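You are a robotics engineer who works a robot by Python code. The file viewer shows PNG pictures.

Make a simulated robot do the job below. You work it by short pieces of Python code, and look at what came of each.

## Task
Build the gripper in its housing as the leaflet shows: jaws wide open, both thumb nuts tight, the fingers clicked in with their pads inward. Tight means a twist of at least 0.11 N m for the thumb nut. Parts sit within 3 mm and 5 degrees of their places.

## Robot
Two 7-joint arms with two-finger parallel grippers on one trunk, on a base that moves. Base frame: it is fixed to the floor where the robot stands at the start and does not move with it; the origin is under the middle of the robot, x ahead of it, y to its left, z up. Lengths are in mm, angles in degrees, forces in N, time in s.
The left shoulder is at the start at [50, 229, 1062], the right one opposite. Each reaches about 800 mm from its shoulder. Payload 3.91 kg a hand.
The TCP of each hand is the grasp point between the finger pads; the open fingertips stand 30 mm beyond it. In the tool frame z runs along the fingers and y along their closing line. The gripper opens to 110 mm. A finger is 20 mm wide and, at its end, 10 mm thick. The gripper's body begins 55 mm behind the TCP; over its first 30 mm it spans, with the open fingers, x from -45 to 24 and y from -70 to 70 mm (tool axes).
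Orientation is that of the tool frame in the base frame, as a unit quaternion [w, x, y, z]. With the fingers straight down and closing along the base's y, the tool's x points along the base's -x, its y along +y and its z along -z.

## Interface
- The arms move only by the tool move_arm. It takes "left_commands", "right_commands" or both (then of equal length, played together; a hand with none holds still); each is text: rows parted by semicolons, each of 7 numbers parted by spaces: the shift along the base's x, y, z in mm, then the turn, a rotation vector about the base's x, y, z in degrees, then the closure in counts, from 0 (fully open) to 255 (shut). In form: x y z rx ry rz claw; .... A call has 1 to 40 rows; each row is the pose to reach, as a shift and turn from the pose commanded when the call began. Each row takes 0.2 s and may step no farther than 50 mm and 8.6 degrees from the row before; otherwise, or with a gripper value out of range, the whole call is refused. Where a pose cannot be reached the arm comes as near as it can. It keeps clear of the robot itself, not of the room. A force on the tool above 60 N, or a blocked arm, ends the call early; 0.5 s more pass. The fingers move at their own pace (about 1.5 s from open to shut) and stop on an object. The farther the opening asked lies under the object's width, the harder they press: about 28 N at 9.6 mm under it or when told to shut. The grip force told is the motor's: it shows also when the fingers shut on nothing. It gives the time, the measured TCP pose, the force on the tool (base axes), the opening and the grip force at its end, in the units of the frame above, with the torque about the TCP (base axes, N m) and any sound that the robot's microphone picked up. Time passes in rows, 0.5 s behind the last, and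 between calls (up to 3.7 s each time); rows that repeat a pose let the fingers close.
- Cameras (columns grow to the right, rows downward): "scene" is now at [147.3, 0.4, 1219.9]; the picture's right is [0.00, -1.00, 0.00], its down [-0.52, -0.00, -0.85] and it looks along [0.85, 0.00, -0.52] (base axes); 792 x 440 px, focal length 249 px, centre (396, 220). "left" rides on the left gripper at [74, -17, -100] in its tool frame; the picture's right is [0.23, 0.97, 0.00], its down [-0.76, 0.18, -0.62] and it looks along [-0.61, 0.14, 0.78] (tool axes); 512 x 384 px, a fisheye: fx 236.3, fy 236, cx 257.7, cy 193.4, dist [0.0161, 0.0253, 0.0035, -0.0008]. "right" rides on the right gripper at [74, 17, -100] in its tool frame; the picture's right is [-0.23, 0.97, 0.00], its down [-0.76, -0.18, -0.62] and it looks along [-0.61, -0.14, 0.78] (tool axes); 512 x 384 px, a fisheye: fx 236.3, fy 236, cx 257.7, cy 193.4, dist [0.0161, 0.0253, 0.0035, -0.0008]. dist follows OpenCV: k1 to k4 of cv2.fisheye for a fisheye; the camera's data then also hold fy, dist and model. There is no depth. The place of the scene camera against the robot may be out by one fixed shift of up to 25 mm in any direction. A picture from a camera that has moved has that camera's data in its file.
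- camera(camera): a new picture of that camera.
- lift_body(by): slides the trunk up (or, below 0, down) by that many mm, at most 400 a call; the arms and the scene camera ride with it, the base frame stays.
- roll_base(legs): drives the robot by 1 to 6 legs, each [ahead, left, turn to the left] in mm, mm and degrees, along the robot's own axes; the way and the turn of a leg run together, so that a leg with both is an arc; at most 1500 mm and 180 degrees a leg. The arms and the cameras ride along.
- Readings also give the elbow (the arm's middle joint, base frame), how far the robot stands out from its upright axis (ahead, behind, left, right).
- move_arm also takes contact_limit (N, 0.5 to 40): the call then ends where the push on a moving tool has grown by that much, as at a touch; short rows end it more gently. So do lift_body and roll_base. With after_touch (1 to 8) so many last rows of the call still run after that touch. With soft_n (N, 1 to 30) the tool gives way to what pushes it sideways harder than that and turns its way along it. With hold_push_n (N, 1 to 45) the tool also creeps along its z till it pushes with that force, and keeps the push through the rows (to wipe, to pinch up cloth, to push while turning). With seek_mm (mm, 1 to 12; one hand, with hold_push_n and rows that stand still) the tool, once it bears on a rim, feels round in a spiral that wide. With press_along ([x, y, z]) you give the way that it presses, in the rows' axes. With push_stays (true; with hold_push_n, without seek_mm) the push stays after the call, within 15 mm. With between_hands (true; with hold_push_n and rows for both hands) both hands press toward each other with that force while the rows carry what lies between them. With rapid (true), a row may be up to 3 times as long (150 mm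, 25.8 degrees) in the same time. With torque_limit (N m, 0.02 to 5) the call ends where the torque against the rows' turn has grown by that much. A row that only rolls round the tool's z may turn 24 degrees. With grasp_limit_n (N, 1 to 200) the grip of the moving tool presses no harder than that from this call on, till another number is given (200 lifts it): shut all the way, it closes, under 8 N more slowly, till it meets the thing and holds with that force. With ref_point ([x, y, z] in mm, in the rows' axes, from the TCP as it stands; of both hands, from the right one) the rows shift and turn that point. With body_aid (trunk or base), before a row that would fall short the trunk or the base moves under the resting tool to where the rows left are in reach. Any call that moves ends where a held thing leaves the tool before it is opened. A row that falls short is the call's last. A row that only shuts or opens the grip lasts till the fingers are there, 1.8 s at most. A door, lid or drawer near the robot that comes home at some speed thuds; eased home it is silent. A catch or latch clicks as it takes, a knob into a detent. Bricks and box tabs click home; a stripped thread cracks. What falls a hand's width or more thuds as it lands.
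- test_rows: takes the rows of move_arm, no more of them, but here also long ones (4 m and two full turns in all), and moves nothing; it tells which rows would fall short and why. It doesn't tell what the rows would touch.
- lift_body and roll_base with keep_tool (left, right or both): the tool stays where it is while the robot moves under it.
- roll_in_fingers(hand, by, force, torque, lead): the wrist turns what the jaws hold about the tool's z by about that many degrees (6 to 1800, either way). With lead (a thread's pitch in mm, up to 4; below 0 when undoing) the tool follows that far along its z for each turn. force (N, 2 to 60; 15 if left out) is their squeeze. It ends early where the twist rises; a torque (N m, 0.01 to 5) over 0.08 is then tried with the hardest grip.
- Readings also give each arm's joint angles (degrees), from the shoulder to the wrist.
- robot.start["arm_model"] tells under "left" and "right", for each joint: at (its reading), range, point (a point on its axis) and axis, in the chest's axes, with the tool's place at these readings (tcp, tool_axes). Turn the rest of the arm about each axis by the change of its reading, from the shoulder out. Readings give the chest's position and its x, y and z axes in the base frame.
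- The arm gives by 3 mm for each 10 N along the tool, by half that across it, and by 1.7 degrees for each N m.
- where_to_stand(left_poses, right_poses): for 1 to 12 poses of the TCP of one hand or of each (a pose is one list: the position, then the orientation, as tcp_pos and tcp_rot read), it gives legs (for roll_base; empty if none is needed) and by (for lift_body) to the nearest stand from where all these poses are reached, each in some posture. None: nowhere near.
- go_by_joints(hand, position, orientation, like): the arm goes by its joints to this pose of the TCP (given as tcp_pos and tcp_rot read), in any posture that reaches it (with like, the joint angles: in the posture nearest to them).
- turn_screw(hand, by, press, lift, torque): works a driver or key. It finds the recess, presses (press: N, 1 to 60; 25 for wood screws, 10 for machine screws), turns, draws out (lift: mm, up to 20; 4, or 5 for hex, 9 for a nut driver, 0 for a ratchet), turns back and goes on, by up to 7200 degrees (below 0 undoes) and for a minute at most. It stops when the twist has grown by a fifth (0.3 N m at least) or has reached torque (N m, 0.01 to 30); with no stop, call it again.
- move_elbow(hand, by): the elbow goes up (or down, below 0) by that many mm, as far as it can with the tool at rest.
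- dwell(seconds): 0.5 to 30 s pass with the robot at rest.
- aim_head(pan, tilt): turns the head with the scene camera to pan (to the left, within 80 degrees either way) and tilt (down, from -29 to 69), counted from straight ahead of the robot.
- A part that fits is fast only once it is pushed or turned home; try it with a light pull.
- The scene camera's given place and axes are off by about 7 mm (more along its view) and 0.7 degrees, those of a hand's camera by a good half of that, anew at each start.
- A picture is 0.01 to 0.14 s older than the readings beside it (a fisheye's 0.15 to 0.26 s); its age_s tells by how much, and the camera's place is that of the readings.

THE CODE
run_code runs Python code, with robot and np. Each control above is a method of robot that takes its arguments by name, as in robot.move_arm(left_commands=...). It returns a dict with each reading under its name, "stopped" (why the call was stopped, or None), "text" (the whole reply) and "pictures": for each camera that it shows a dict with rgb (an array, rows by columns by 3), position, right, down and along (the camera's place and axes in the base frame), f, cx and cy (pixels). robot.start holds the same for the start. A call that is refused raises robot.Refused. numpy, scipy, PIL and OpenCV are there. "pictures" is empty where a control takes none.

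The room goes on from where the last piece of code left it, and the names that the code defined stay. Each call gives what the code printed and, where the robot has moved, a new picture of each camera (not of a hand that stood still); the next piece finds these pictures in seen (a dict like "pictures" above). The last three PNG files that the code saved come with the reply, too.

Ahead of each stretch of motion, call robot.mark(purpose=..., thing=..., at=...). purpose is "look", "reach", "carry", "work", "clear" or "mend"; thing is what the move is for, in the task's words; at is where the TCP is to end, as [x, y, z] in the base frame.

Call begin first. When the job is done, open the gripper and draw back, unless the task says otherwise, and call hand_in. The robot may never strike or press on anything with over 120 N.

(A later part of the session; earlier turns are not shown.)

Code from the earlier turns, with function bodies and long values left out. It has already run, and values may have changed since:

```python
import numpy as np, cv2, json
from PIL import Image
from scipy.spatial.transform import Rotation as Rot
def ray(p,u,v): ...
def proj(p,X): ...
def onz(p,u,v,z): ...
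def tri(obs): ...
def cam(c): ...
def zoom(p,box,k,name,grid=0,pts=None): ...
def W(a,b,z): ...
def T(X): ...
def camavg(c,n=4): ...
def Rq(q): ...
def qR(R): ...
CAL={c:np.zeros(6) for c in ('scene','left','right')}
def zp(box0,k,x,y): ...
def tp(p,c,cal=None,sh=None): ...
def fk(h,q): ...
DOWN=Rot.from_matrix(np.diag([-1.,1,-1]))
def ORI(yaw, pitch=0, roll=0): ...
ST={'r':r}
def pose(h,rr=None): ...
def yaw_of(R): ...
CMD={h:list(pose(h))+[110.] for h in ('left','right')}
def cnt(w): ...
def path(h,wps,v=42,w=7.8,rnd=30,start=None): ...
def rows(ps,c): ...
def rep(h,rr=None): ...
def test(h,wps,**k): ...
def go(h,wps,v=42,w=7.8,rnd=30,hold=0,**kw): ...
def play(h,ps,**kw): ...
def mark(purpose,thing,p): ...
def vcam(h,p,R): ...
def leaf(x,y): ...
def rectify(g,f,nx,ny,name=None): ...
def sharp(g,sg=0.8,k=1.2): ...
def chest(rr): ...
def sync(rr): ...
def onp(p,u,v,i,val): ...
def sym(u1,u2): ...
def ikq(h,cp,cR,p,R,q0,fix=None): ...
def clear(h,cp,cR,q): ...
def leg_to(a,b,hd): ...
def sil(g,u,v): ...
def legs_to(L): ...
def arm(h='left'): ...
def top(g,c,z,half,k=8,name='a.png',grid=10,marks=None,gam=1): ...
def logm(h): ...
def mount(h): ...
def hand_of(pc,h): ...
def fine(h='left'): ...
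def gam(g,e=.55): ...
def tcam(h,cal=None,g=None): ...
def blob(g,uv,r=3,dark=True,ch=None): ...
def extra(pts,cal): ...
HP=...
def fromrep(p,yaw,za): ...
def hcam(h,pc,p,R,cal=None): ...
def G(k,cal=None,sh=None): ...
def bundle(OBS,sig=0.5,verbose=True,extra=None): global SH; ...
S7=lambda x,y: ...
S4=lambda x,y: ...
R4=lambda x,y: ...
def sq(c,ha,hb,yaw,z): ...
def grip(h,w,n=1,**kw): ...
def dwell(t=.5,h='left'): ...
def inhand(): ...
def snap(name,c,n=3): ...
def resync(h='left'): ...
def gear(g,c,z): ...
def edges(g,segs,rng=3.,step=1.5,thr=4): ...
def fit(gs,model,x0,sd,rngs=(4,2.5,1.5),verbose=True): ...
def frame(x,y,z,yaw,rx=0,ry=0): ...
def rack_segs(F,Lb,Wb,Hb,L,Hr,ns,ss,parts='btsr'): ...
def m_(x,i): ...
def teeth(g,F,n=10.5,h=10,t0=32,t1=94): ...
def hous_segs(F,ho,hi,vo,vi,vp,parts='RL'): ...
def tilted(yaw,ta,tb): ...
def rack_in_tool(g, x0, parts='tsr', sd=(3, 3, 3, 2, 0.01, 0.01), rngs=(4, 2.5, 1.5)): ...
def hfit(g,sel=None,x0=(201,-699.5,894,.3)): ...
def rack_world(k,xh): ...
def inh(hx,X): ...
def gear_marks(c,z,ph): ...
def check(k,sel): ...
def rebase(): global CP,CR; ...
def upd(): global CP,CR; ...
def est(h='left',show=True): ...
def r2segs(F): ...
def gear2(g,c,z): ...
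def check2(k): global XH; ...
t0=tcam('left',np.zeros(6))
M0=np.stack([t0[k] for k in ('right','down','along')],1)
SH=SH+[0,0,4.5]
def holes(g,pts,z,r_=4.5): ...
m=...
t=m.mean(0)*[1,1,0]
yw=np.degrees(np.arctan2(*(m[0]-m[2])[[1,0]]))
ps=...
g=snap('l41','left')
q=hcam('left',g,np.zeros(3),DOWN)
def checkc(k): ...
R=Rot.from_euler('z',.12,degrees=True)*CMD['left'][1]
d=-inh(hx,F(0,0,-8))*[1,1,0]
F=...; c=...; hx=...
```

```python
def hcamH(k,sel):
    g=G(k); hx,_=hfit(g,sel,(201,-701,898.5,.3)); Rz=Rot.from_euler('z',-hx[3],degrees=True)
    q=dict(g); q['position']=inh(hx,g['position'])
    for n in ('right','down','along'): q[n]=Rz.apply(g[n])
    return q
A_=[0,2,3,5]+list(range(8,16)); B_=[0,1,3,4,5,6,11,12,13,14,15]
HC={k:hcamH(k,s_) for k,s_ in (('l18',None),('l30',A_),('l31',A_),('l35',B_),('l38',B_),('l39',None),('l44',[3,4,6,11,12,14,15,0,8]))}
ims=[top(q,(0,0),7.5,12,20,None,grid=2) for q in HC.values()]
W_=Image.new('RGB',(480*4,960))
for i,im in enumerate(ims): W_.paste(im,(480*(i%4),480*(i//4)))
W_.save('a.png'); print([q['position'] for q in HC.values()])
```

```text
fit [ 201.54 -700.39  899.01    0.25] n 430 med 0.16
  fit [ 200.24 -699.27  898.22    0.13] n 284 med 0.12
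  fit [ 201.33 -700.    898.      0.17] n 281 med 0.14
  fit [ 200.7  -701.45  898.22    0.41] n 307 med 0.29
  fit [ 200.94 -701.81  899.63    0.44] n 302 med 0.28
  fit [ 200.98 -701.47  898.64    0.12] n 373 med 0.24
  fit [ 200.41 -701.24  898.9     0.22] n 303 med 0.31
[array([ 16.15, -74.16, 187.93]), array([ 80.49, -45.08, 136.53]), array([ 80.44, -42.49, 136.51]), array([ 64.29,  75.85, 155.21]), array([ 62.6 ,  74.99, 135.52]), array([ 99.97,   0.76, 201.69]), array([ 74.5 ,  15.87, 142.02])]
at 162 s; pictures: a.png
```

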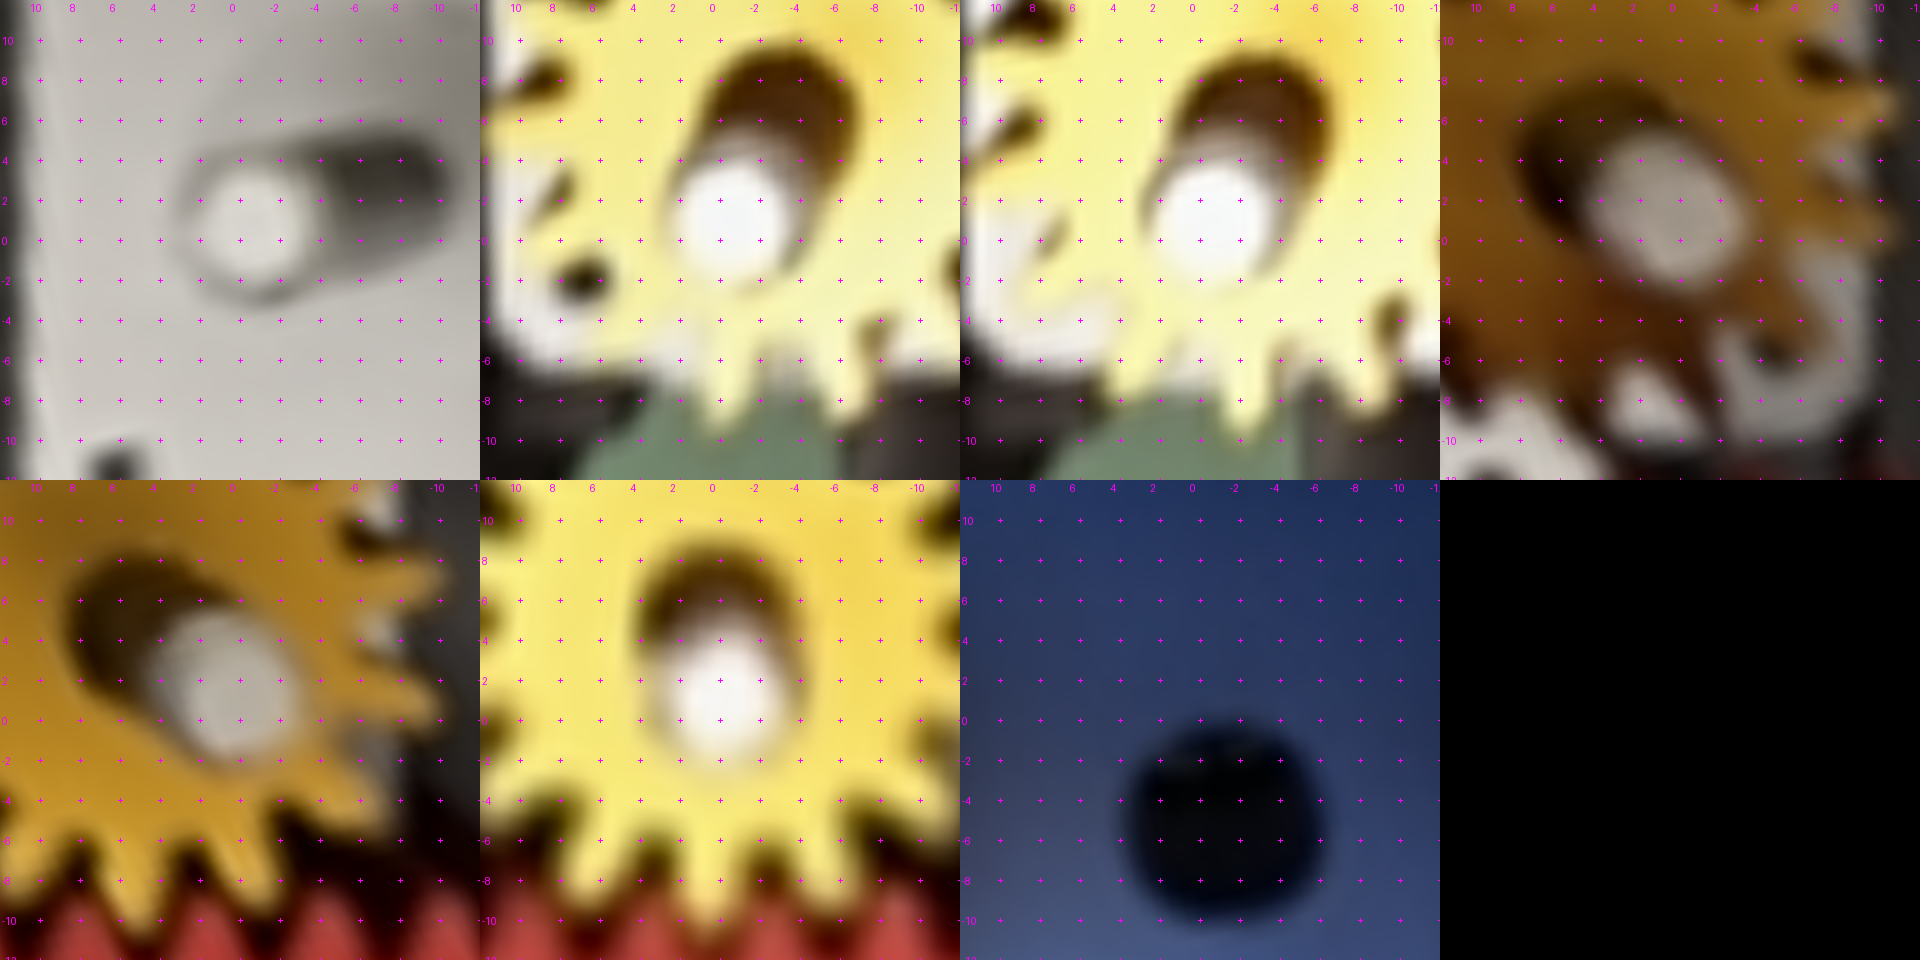

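```python
resync(); c=CMD['left']
mark('work','cover',[201,-701.6,928.5])
play('left',[(c[0]+[.1,-.1,0],c[1],0)]*9,hold_push_n=6)
snap('l45','left'); hx,F=checkc('l45')
```

```text
left t 163.7 pos [ 201.4  -699.29  929.1 ] yaw -179.34 z-axis [ 0.11 -0.03] w 33.4 grip 27.9 F [-0.36  1.66  5.3 ] M [-0.03 -0.11  0.02] q [25.3, 70.3, -48.8, 121.6, -117.0, 81.7, 120.0] stop: None
   > left joints allow a turn about the tool's z of: [290.0, -50.0]
   > stops so far: 1
  est [ 200.72 -701.09  929.39] yaw -179.35 tilt [ 0.15 -0.03] | read [ 0.68  1.8  -0.29] fk [-0.49  0.1  -0.44] cam [-0.19 -1.9   0.73] | cmd [ 0.68  1.8  -0.29]
  fit [  0.06  -0.29 -19.56  -0.02  -0.     0.4 ] n 122 med 0.17
  fit [ 200.28 -700.59  899.02    0.18] n 321 med 0.28
-48 [48.42  0.15 11.27]
0 [ 0.42 -0.23 10.81]
48 [-47.57  -0.6   10.35]
at 164 s; pictures: scene, left, a.png
```

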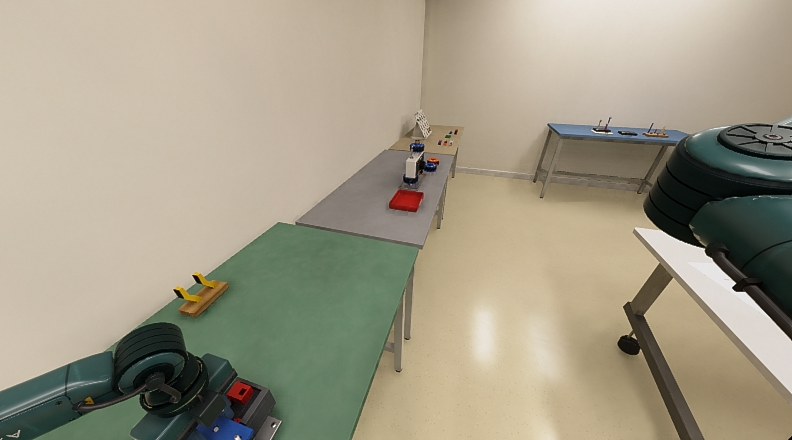

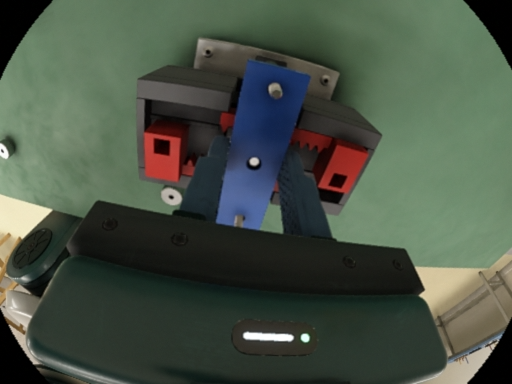

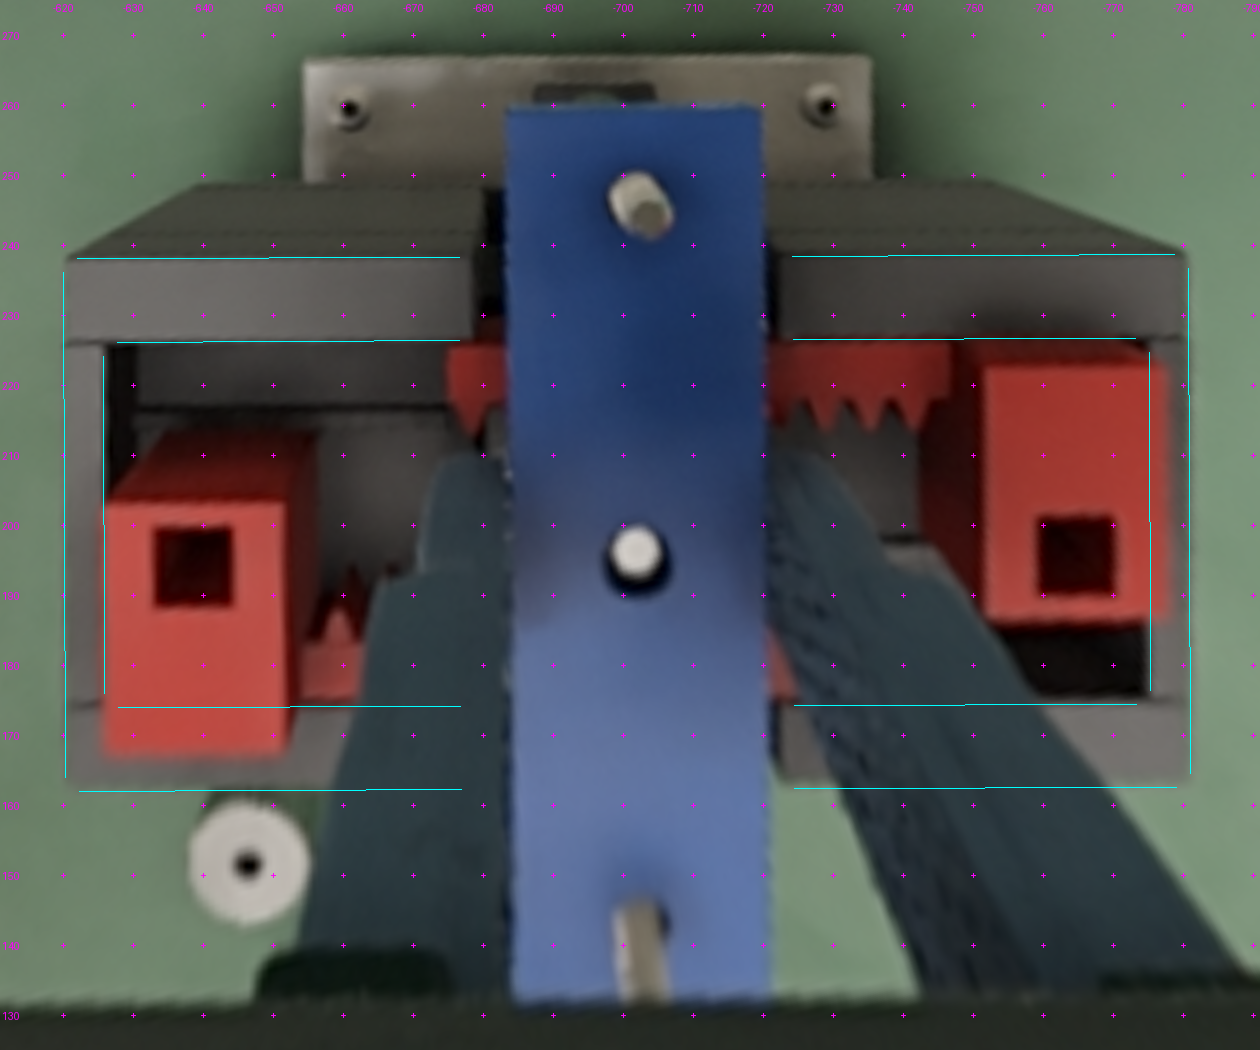

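```python
resync(); CMD['left'][0]=CMD['left'][0]+[0,0,-2]; c=CMD['left'][0].copy(); R=CMD['left'][1]
mark('clear','cover',c+[0,0,85])
play('left',[(c+[0,0,1.8],R,45)]*2)
go('left',[(c+[0,0,85],None,None)],v=28,hold=2)
g=snap('l46','left'); top(g,(200,-701),909.7,(75,90),7,gam=.8)
g=snap('s46','scene'); zoom(sharp(g),(165,262,240,325),14,'b.png',10)
mark('reach','thumb nut',[114,-369,853])
sync(robot.roll_base(legs=legs_to([(-163,-830,35)]))); rebase(); rep('left'); rep('right')
```

```text
left t 164.5 pos [ 200.96 -701.63  928.  ] yaw -179.34 z-axis [0.1  0.33] w 45.1 grip 0.1 F [-0.17  0.11 -0.1 ] M [-0.   -0.02  0.  ] q [25.6, 69.8, -48.9, 121.2, -116.9, 82.3, 120.0] stop: None
   > left joints allow a turn about the tool's z of: [290.0, -50.0]
   > stops so far: 1
left t 166.0 pos [ 201.64 -700.76 1011.8 ] yaw -179.34 z-axis [-0.01  0.36] w 45.1 grip 0.0 F [-0.78  0.27 -0.2 ] M [ 0.01 -0.03  0.01] q [32.6, 74.5, -42.2, 127.9, -105.4, 91.7, 121.5] stop: None
   > left joints allow a turn about the tool's z of: [290.0, -50.0]
   > stops so far: 1
  est [ 200.9  -700.61 1012.01] yaw -179.32 tilt [0.04 0.36] | read [ 0.74 -0.15 -0.21] fk [0.08 0.28 0.19] cam [-0.82 -0.13  0.02] | cmd [-0.19 -0.48  0.38]
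{'t': 175.1, 'stopped': "stopped in leg 1: the robot was blocked (the scanner: something stands in the base's way); the commanded pose is now the measured one", 'trunk travel left (down, up)': [-493.0, 10.0], 'stands out': [435.0, 295.0, 593.0, 616.0]} robot [-188.74 -808.45 1272.7 ] heading 27.200000000000003
left t 175.1 pos [ -40.07 -373.79 1011.1 ] yaw -78.34 z-axis [-0.35 -0.1 ] w 45.1 grip 0.0 F [ 0.67 -0.07 -0.6 ] M [-0.03 -0.01  0.02] q [32.6, 74.4, -42.2, 127.9, -105.4, 91.7, 121.5] stop: stopped in leg 1: the robot was blocked (the scanner: something stands in the base's way); the commanded pose is now the measured one
   > stops so far: 2
   > stopped in leg 1: the robot was blocked (the scanner: something stands in the base's way); the commanded pose is now the measured one
right t 175.1 pos [  409.15 -1113.11  1224.6 ] yaw 27.46 z-axis [-0.11  0.01] w 110.3 grip 0.1 F [ 0.52  0.26 -0.4 ] M [ 0.01 -0.01  0.  ] q [102.0, 1.5, 77.4, 82.3, 79.4, 103.5, 93.6] stop: stopped in leg 1: the robot was blocked (the scanner: something stands in the base's way); the commanded pose is now the measured one
   > stops so far: 2
   > stopped in leg 1: the robot was blocked (the scanner: something stands in the base's way); the commanded pose is now the measured one
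at 175 s; pictures: scene, right, left, a.png, b.png
```

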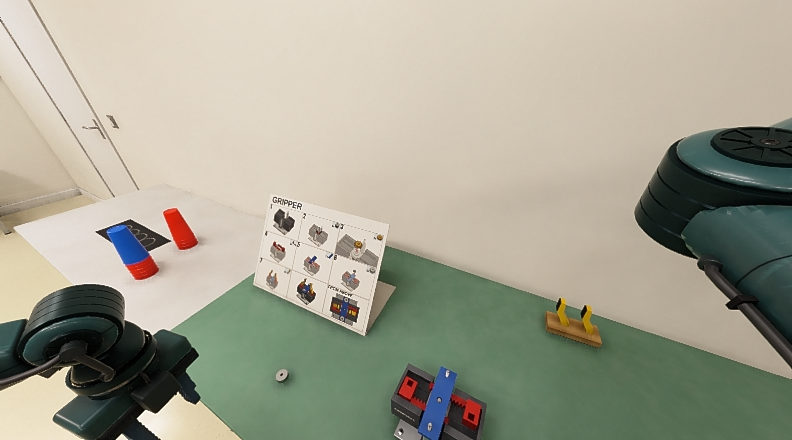

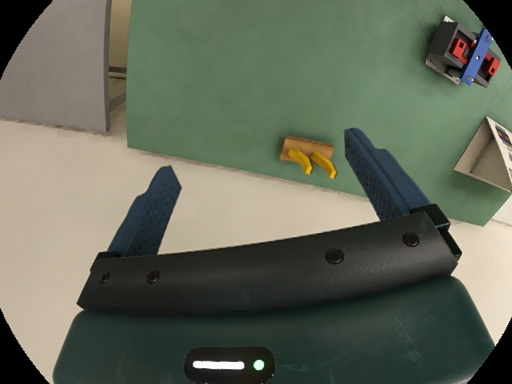

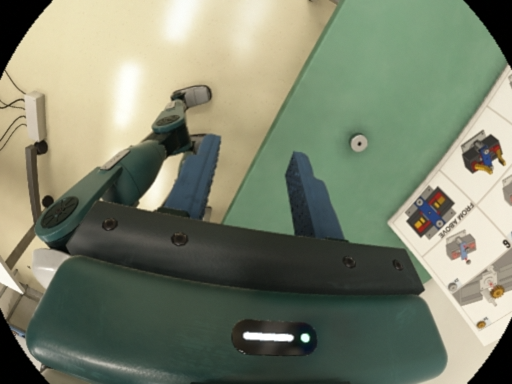

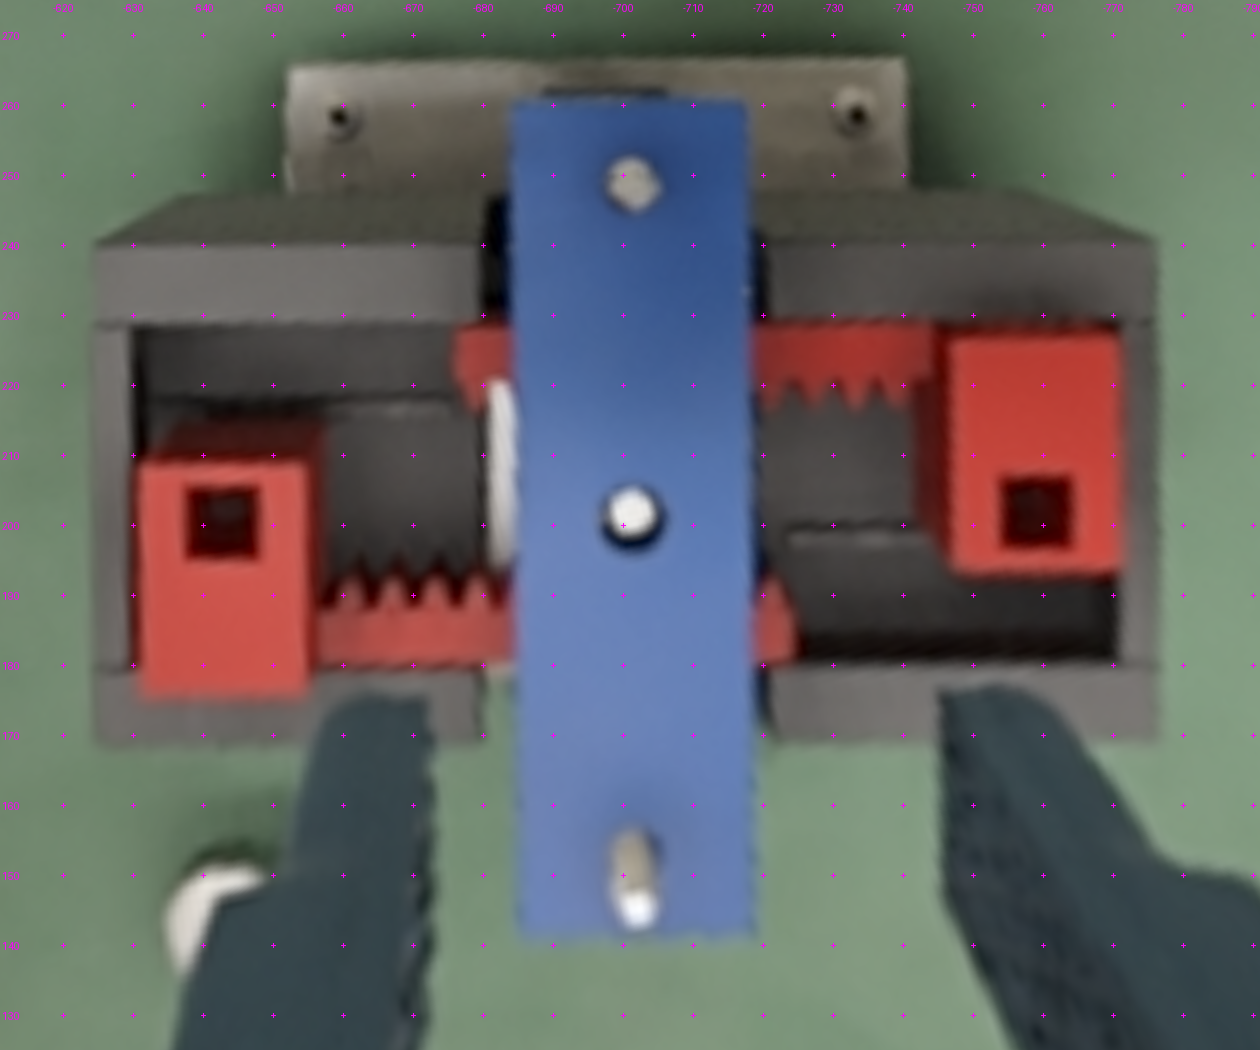

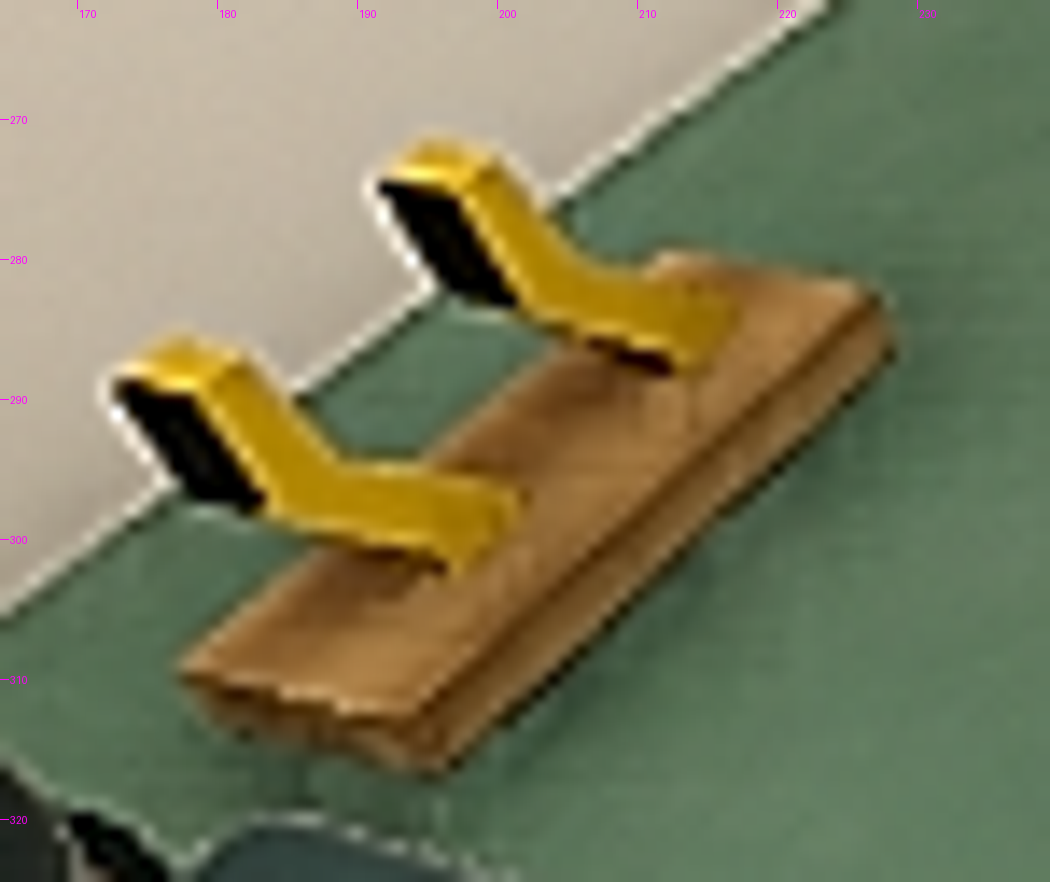

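```python
g=snap('l47','left'); snap('s47','scene'); snap('r47','right')
N1=tri([(G(k),*blob(G(k),proj(G(k),[114,-369,835.5]),3)) for k in ('l47','l32','l35','l38')]); print(N1)
N2=tri([(G(k),*blob(G(k),proj(G(k),[95,-630,835.5]),3)) for k in ('l24','l28','l32','l44','l22')]); print(N2)
N1,N2=N1[0],N2[0]
resync(); CMD['left'][1]=tilted(-78.34,-.35,-.05)
go('left',[([N1[0]-8,N1[1],945],ORI(270),44),([N1[0],N1[1],885],None,None)],v=34,hold=3)
g=snap('l48','left'); top(g,N1,N1[2],30,14,grid=5)
zoom(gam(sharp(G('l35')),.7),(20,120,60,160),16,'b.png',10)
```

```text
est [ -40.72 -374.82 1011.75] yaw -78.30 tilt [-0.38 -0.07] | read [ 0.65  1.03 -0.65] fk [-0.11  0.31 -0.38] cam [-0.53 -1.34  1.03] | cmd [ 0.65  1.03 -0.65]
  est [  408.98 -1112.81  1225.59] yaw 27.40 tilt [-0.04 -0.  ] | read [ 0.17 -0.3  -0.99] fk [-0.61 -0.8  -0.57] cam [0.44 1.1  1.56] | cmd [ 0.17 -0.3  -0.99]
(array([ 113.44, -368.17,  835.63]), [0.2, 0.5, 0.5, 0.2])
(array([  94.54, -628.95,  835.08]), [0.5, 0.3, 1.0, 0.6, 1.1])
left t 177.5 pos [ 114.41 -367.23  882.  ] yaw -90.03 z-axis [0.05 0.16] w 45.1 grip 0.0 F [0.86 0.04 0.1 ] M [-0.02 -0.01  0.01] q [41.6, 40.8, -55.5, 88.0, -124.6, 87.3, 99.5] stop: None
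   > left joints allow a turn about the tool's z of: [280.0, -100.0]
   > stops so far: 2
  est [ 113.26 -367.54  882.09] yaw -90.04 tilt [0.06 0.16] | read [ 1.16  0.31 -0.09] fk [-0.37  0.31 -0.64] cam [-0.78 -0.63  0.73] | cmd [ 0.18 -0.63  2.91]
at 178 s; pictures: scene, left, a.png, b.png
```

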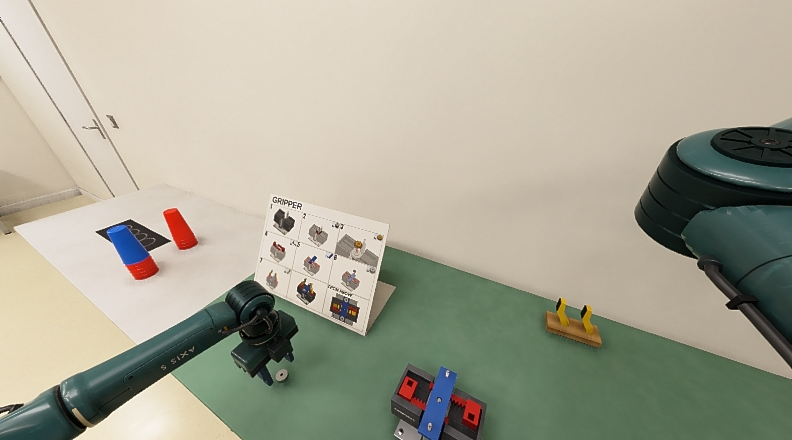

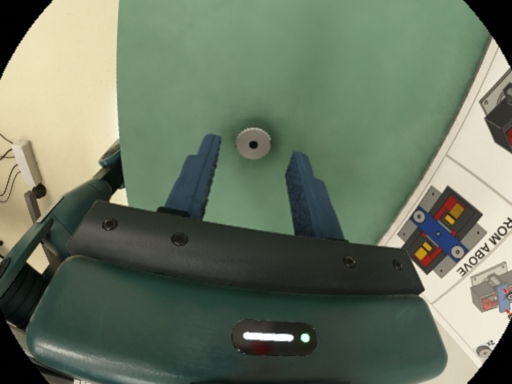

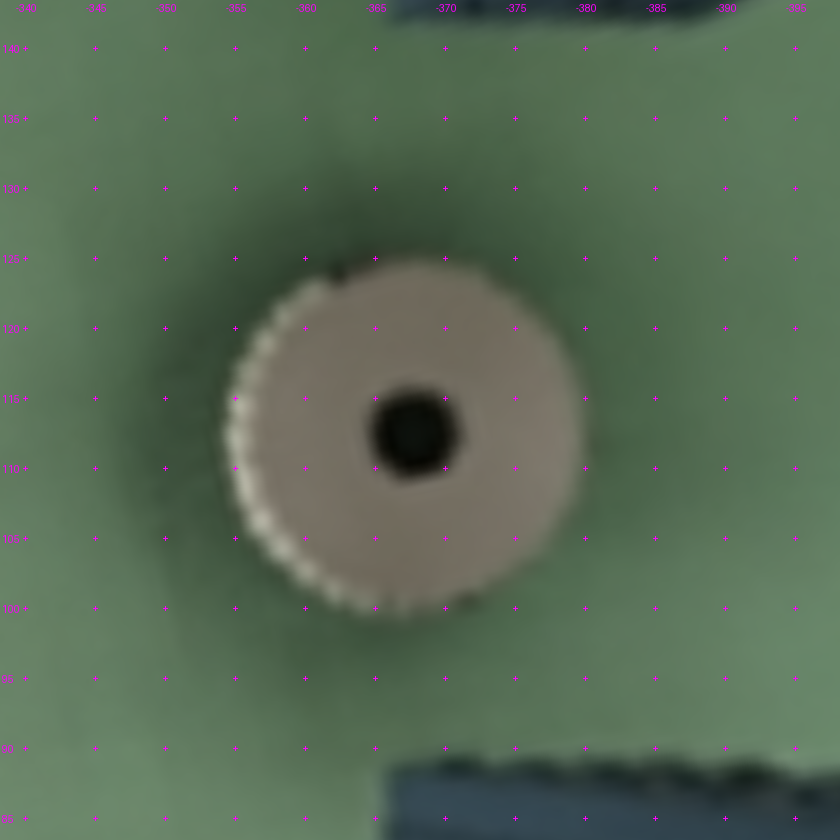

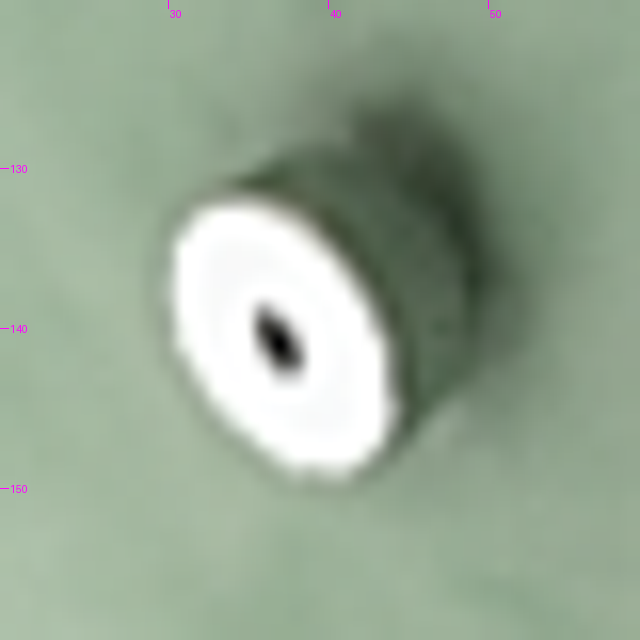

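```python
def nutpos(g,c,z): return onz(g,*blob(g,proj(g,[c[0],c[1],z]),5.5*g['f']/np.linalg.norm(g['position']-[c[0],c[1],z])),z)
n=nutpos(G('l48'),N1,835.3); e,R=HP['l48']; print(n)
c=CMD['left'][0].copy()
go('left',[([c[0]+n[0]-e[0],c[1]+n[1]-e[1],855.5],None,38)],v=11,hold=3)
g=snap('l49','left'); n=nutpos(g,N1,835.3); e,R=HP['l49']; print(n,'in tool',R.inv().apply(n-e))
```

```text
[ 112.43 -367.9   835.3 ]
left t 179.2 pos [ 112.9  -366.25  854.1 ] yaw -90.03 z-axis [0.05 0.16] w 39.2 grip 0.0 F [-0.21 -1.06 -0.2 ] M [ 0.01 -0.01  0.01] q [40.0, 39.4, -56.5, 84.5, -126.1, 83.8, 98.3] stop: None
   > left joints allow a turn about the tool's z of: [280.0, -100.0]
   > stops so far: 2
  est [ 112.79 -367.61  854.68] yaw -90.01 tilt [0.04 0.13] | read [ 0.11  1.36 -0.58] fk [-0.54  0.08 -0.37] cam [ 0.44 -1.44  0.96] | cmd [-0.18 -0.93  0.82]
[ 112.9  -368.08  835.3 ] in tool [-0.52  0.09 19.38]
at 179 s; pictures: scene, left
```

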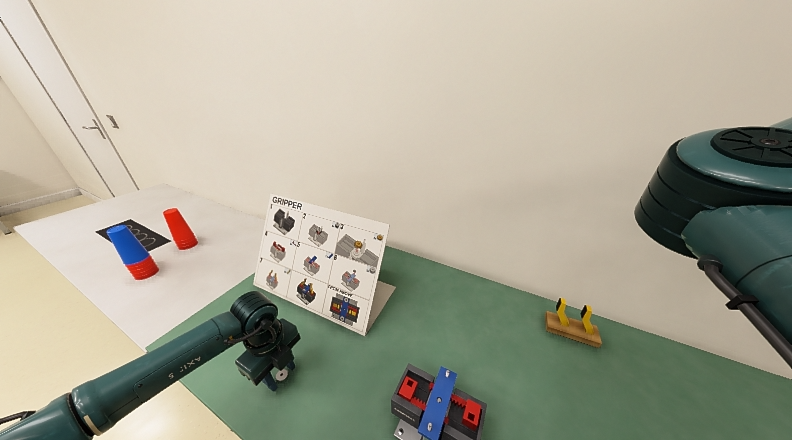

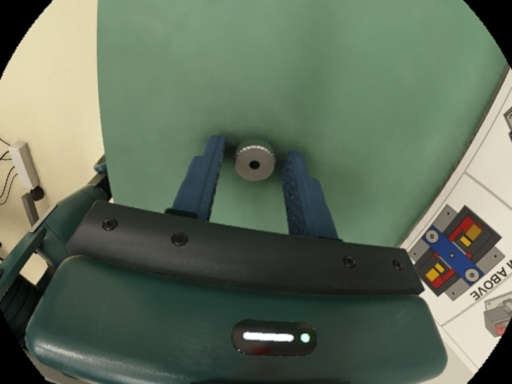

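```python
c=CMD['left'][0]+[0,-.4,-1]; R=CMD['left'][1]
play('left',[(c,R,36),(c,R,0),(c,R,0)])
g=snap('l50','left'); n=nutpos(g,N1,835.3); e,Rr=HP['l50']; NT=Rr.inv().apply(n-e); print('in tool',NT)
mark('carry','thumb nut',[249,-700.7,955])
go('left',[(c+[0,0,110],None,None),([249,-700.9,1005],tilted(270,-.04,-.12),None),([249,-700.9,964],None,None)],v=28,rnd=30,hold=4)
g=snap('l51','left'); print(nutpos(tcam('left',None,g),NT,NT[2]))
top(g,(210,-690),898.7,(70,90),7,gam=.8);
```

```text
left t 180.3 pos [ 112.48 -366.34  852.  ] yaw -89.93 z-axis [0.05 0.16] w 24.8 grip 28.5 F [ 0.4  -0.49  0.  ] M [ 0.01 -0.02  0.01] q [39.9, 39.4, -56.5, 84.5, -126.2, 83.7, 98.2] stop: None
   > left joints allow a turn about the tool's z of: [280.0, -100.0]
   > stops so far: 2
  est [ 112.34 -367.63  853.47] yaw -90.01 tilt [0.04 0.14] | read [ 0.14  1.29 -1.47] fk [-0.37  0.04  0.11] cam [ 0.23 -1.33  1.36] | cmd [ 0.27 -1.31  1.03]
in tool [-0.62 -0.21 18.17]
left t 185.2 pos [ 248.91 -700.88  962.6 ] yaw -90.03 z-axis [-0.16  0.05] w 24.8 grip 27.8 F [ 0.17 -0.11 -0.2 ] M [ 0.01  0.01 -0.01] q [62.7, -7.2, -75.9, 68.6, -121.5, 95.1, 133.5] stop: None
   > left joints allow a turn about the tool's z of: [310.0, -60.0]
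   > stops so far: 2
  est [ 248.45 -702.02  963.02] yaw -90.01 tilt [-0.16 -0.02] | read [ 0.47  1.14 -0.42] fk [-0.29 -0.09 -0.23] cam [-0.18 -1.04  0.65] | cmd [0.55 1.12 0.98]
[-0.65 -0.13 18.17]
at 185 s; pictures: scene, left, a.png
```

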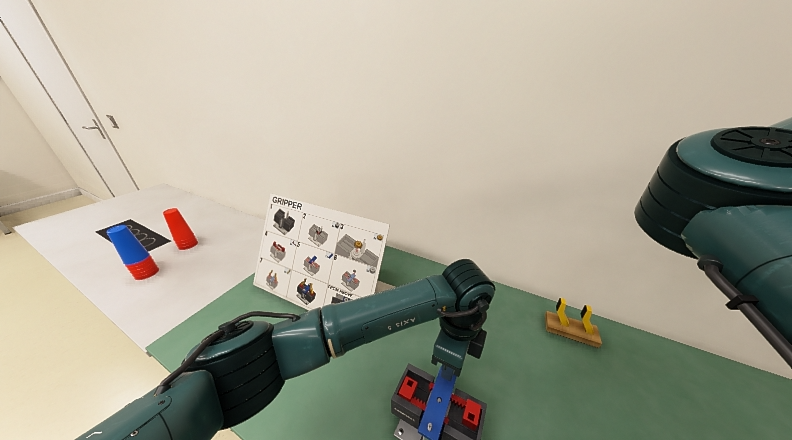

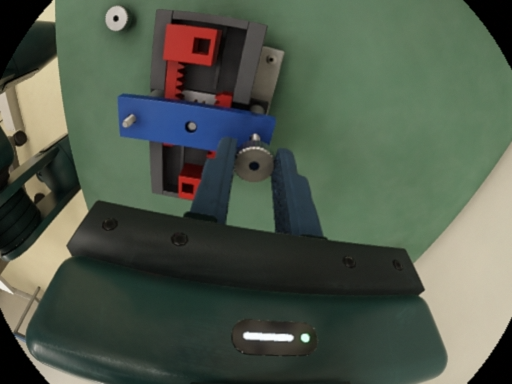

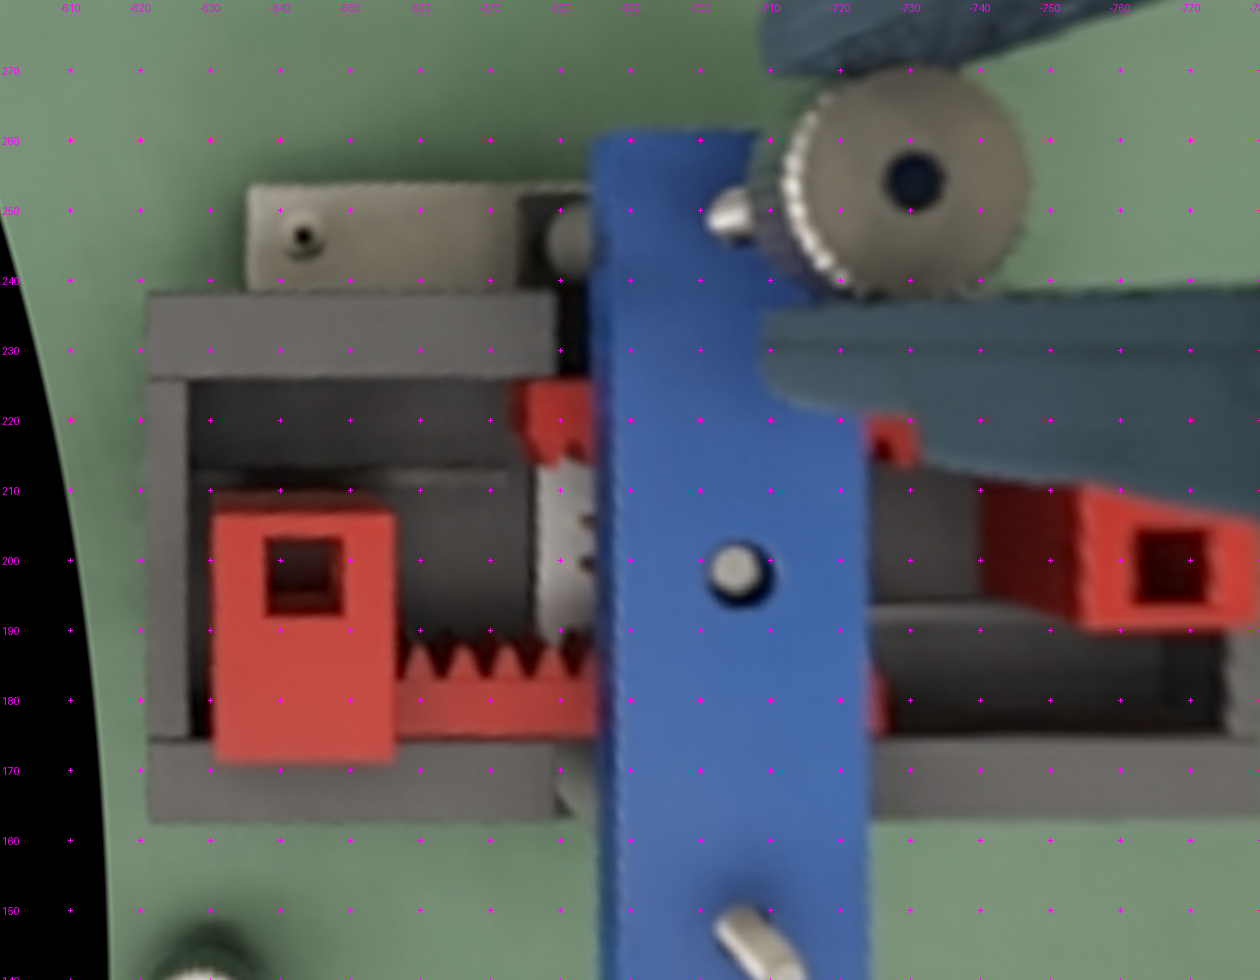

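```python
def checkn(k,u,sel):
    g=G(k); hx,S=hfit(g,sel,(201,-701,898.7,.3)); e,R=HP[k]
    d=inh(hx,e+R.apply([NT[0],NT[1],33.5]))-[u,0,0]; print('  nut bottom vs stud',d); return d
SEL=[0,1]+list(range(8,16))
d=checkn('l51',48,SEL); c=CMD['left'][0].copy(); R=CMD['left'][1]
go('left',[(c+[-d[0],-d[1],-4],None,None)],v=3,hold=3)
snap('l52','left'); d=checkn('l52',48,SEL); c=CMD['left'][0].copy()
if np.linalg.norm(d[:2])<1.5:
    play('left',[(c+[-d[0],-d[1],-z],R,0) for z in (.3,1,2,3,4,5,6,7,8,9,10,11,12,13,14)],contact_limit=4)
    snap('l53','left'); d=checkn('l53',48,SEL)
    top(G('l53'),(240,-700),909.7,(35,45),12,gam=.8);
```

```text
fit [ 200.11 -701.29  897.74    0.19] n 274 med 0.18
  nut bottom vs stud [ 0.03 -1.51 31.79]
left t 186.7 pos [ 250.26 -700.08  960.6 ] yaw -90.03 z-axis [-0.21  0.15] w 24.8 grip 27.9 F [ 0.52  0.26 -0.8 ] M [-0.01  0.01  0.  ] q [62.5, -7.0, -76.0, 68.4, -121.6, 94.7, 133.2] stop: None
   > left joints allow a turn about the tool's z of: [310.0, -60.0]
   > stops so far: 2
  est [ 249.21 -700.35  960.38] yaw -89.97 tilt [-0.18 -0.  ] | read [1.05 0.26 0.22] fk [-0.63 -0.01 -0.49] cam [-0.42 -0.26  0.27] | cmd [-0.23  0.96 -0.38]
  fit [ 200.53 -701.68  898.03    0.23] n 277 med 0.17
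  nut bottom vs stud [ 0.37  0.52 28.85]
left t 189.9 pos [ 250.01 -698.26  944.2 ] yaw -90.03 z-axis [-0.05  0.1 ] w 24.7 grip 28.0 F [-0.3  -0.28 -0.8 ] M [-0.02 -0.05 -0.01] q [61.5, -7.1, -76.9, 67.1, -122.4, 93.0, 132.6] stop: None
   > left joints allow a turn about the tool's z of: [310.0, -60.0]
   > stops so far: 2
  est [ 249.63 -699.29  945.31] yaw -89.95 tilt [-0.09  0.01] | read [ 0.38  1.03 -1.11] fk [-0.53 -0.28  0.57] cam [ 0.15 -0.75  0.54] | cmd [-1.03 -0.63  0.69]
  fit [ 201.28 -700.85  896.36    0.26] n 275 med 0.19
  nut bottom vs stud [ 0.1   0.74 15.45]
at 190 s; pictures: scene, left, a.png
```

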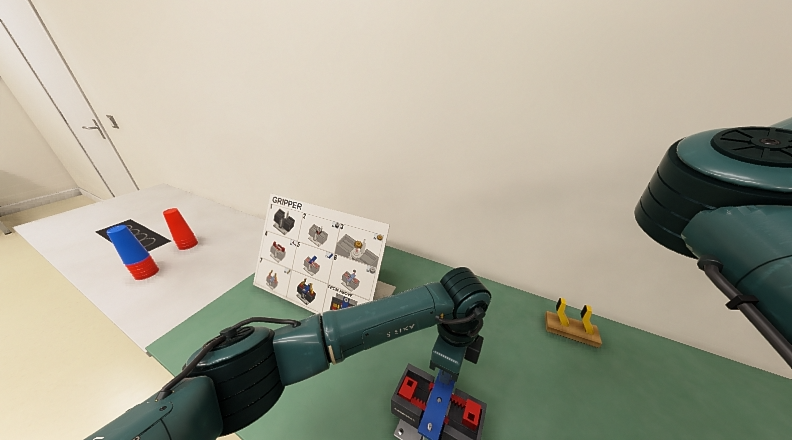

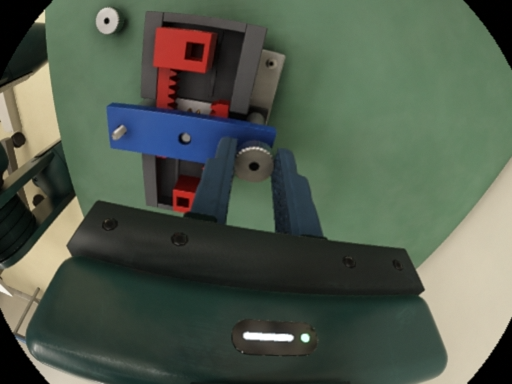

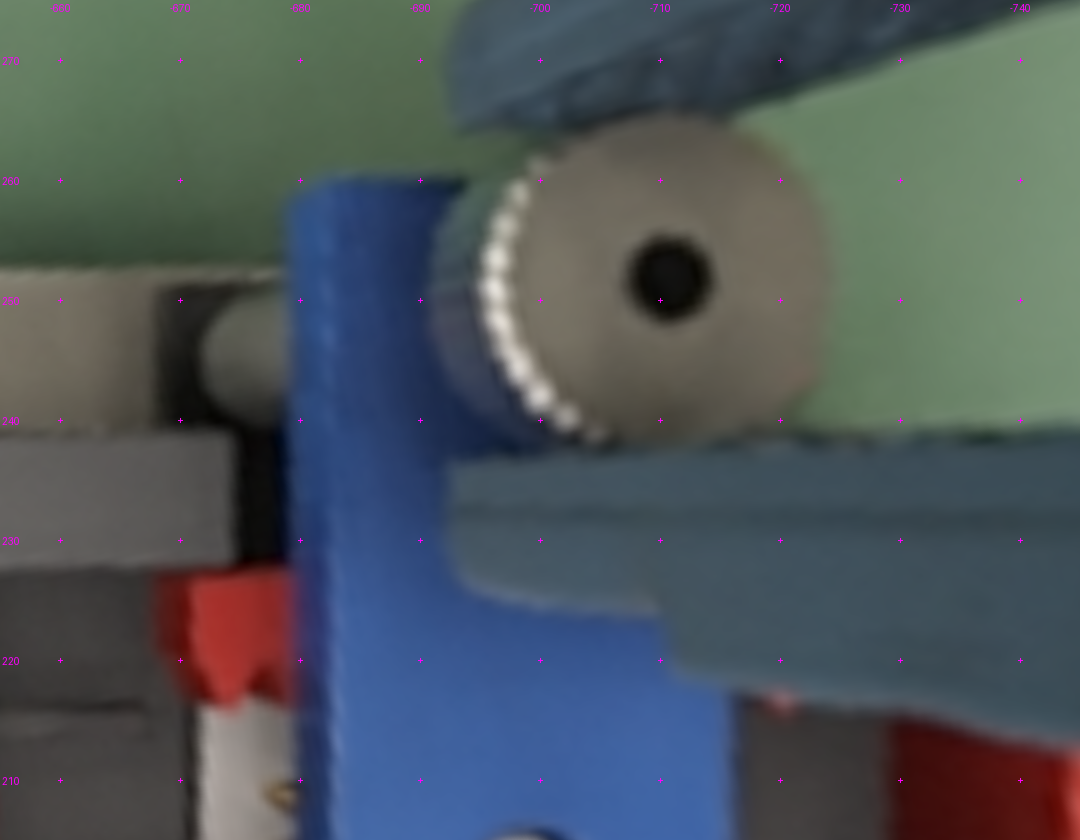

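```python
mark('work','thumb nut',[249,-700.5,943])
c=CMD['left']
play('left',[(c[0]+[0,-.3,0],c[1],0)]*6,hold_push_n=3)
snap('l54','left'); d=checkn('l54',48,SEL); print(nutpos(tcam('left',None,G('l54')),NT,NT[2]))
top(G('l54'),(240,-700),909.7,(35,45),12,gam=.8);
```

```text
left t 191.3 pos [ 250.01 -698.26  944.2 ] yaw -90.03 z-axis [-0.05  0.1 ] w 24.7 grip 28.5 F [-0.26  0.88  3.  ] M [0.   0.   0.02] q [61.5, -7.1, -76.9, 67.0, -122.4, 93.0, 132.6] stop: None
   > left joints allow a turn about the tool's z of: [310.0, -60.0]
   > stops so far: 2
  est [ 249.67 -699.13  945.21] yaw -89.93 tilt [-0.1   0.03] | read [ 0.34  0.87 -1.01] fk [-0.46  0.    0.38] cam [ 0.12 -0.88  0.63] | cmd [ 0.34  0.87 -1.01]
  fit [ 201.09 -700.5   897.46    0.3 ] n 277 med 0.19
  nut bottom vs stud [ 0.33  0.52 14.25]
[-1.15 -0.12 18.17]
at 191 s; pictures: scene, a.png
```

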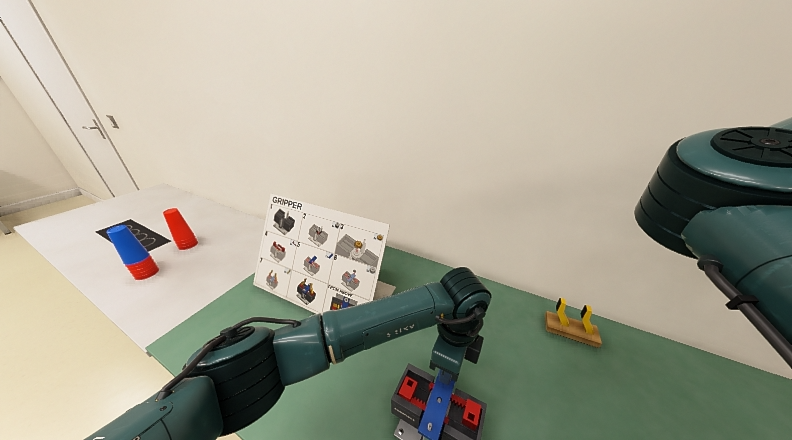

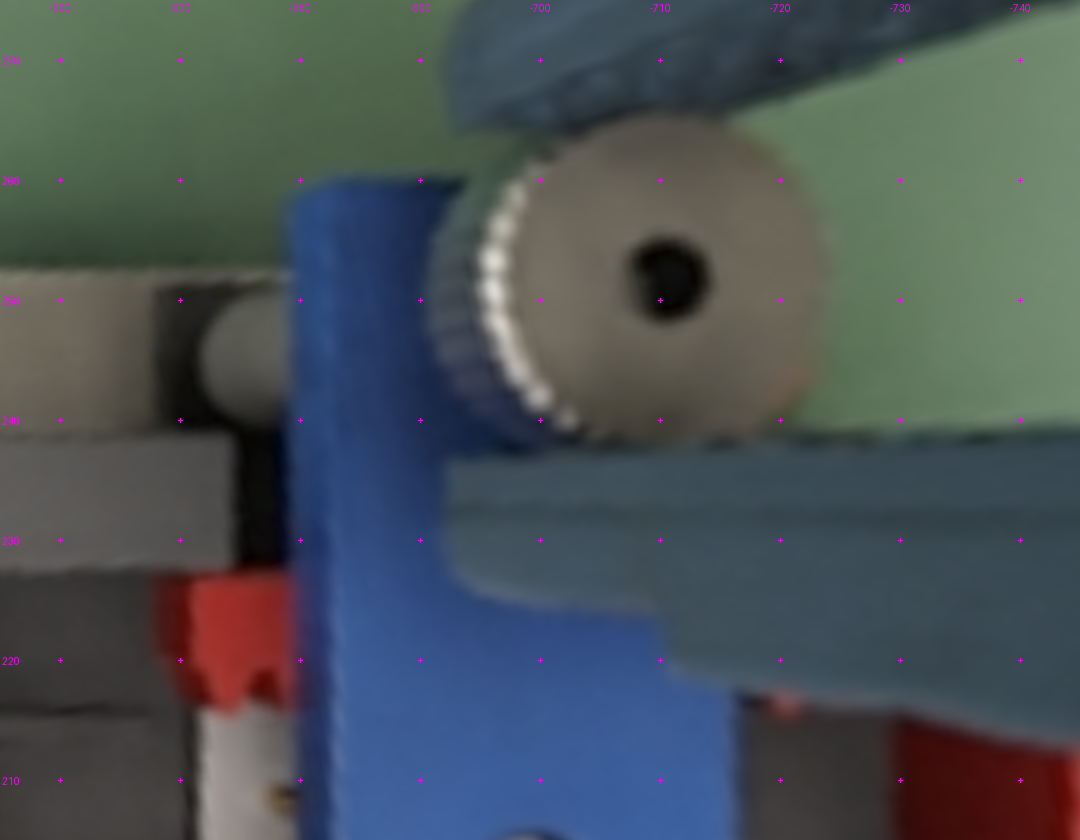

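```python
rr=robot.roll_in_fingers(hand='left',by=1500,force=15,torque=0.18,lead=1.0); ST['r']=rr; print(rr['text'])
CMD['left']=list(pose('left'))+[rr['left_gripper_width']]
g=snap('l55','left'); top(g,(235,-700),909.7,(45,55),10,gam=.8);
```

```text
t: 250.4
left_tcp_pos: [1026.4, -642.2, 941.7]
left_tcp_rot: [0.001, 0.89, -0.456, -0.006]
left_wrist_force: [0.0, -1.1, -1.1]
left_mean force: [-0.06, 0.01, -0.15]
left_moment: [0.02, 0.02, 0.04]
left_gripper_width: 39.1
left_grasp_force: 0.0
left_joint angles: [78.6, -7.8, -102.6, 66.0, -96.0, 76.2, -38.6]
left_elbow: [744.5, -581.9, 1208.6]
right_tcp_pos: [1383.6, -902.1, 1224.7]
right_tcp_rot: [-0.001, -0.502, 0.865, 0.0]
right_wrist_force: [-0.2, 0.1, -0.2]
right_mean force: [0.12, 0.18, 0.04]
right_moment: [-0.02, -0.01, -0.01]
right_gripper_width: 110.3
right_grasp_force: 0.0
right_joint angles: [102.0, 1.5, 77.4, 82.3, 79.4, 103.6, 93.6]
right_elbow: [1114.1, -791.9, 1342.7]
trunk travel left (down, up): [-493.0, 10.0]
robot x, y, heading: [717.5, -967.9, 60.0]
stands out: [499.0, 295.0, 295.0, 616.0]
chest position: [716.0, -969.9, 1272.6]
chest axes: [[0.4968, 0.8679, 0.0], [-0.8679, 0.4968, 0.0], [0.0, 0.0, 1.0]]
head pan, tilt: [0.2, 31.6]
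stops so far: 2
fingers rolled: 1490.0
strokes: 10
stopped: the twist at the wrist rose to the torque asked for
  est [ 248.63 -701.74  940.99] yaw 93.04 tilt [-0.45  0.5 ] | read [1.06 0.6  0.71] fk [-0.48  0.2  -0.22] cam [-0.58 -0.79 -0.49] | cmd [1.06 0.6  0.71]
at 250 s; pictures: scene, left, a.png
```

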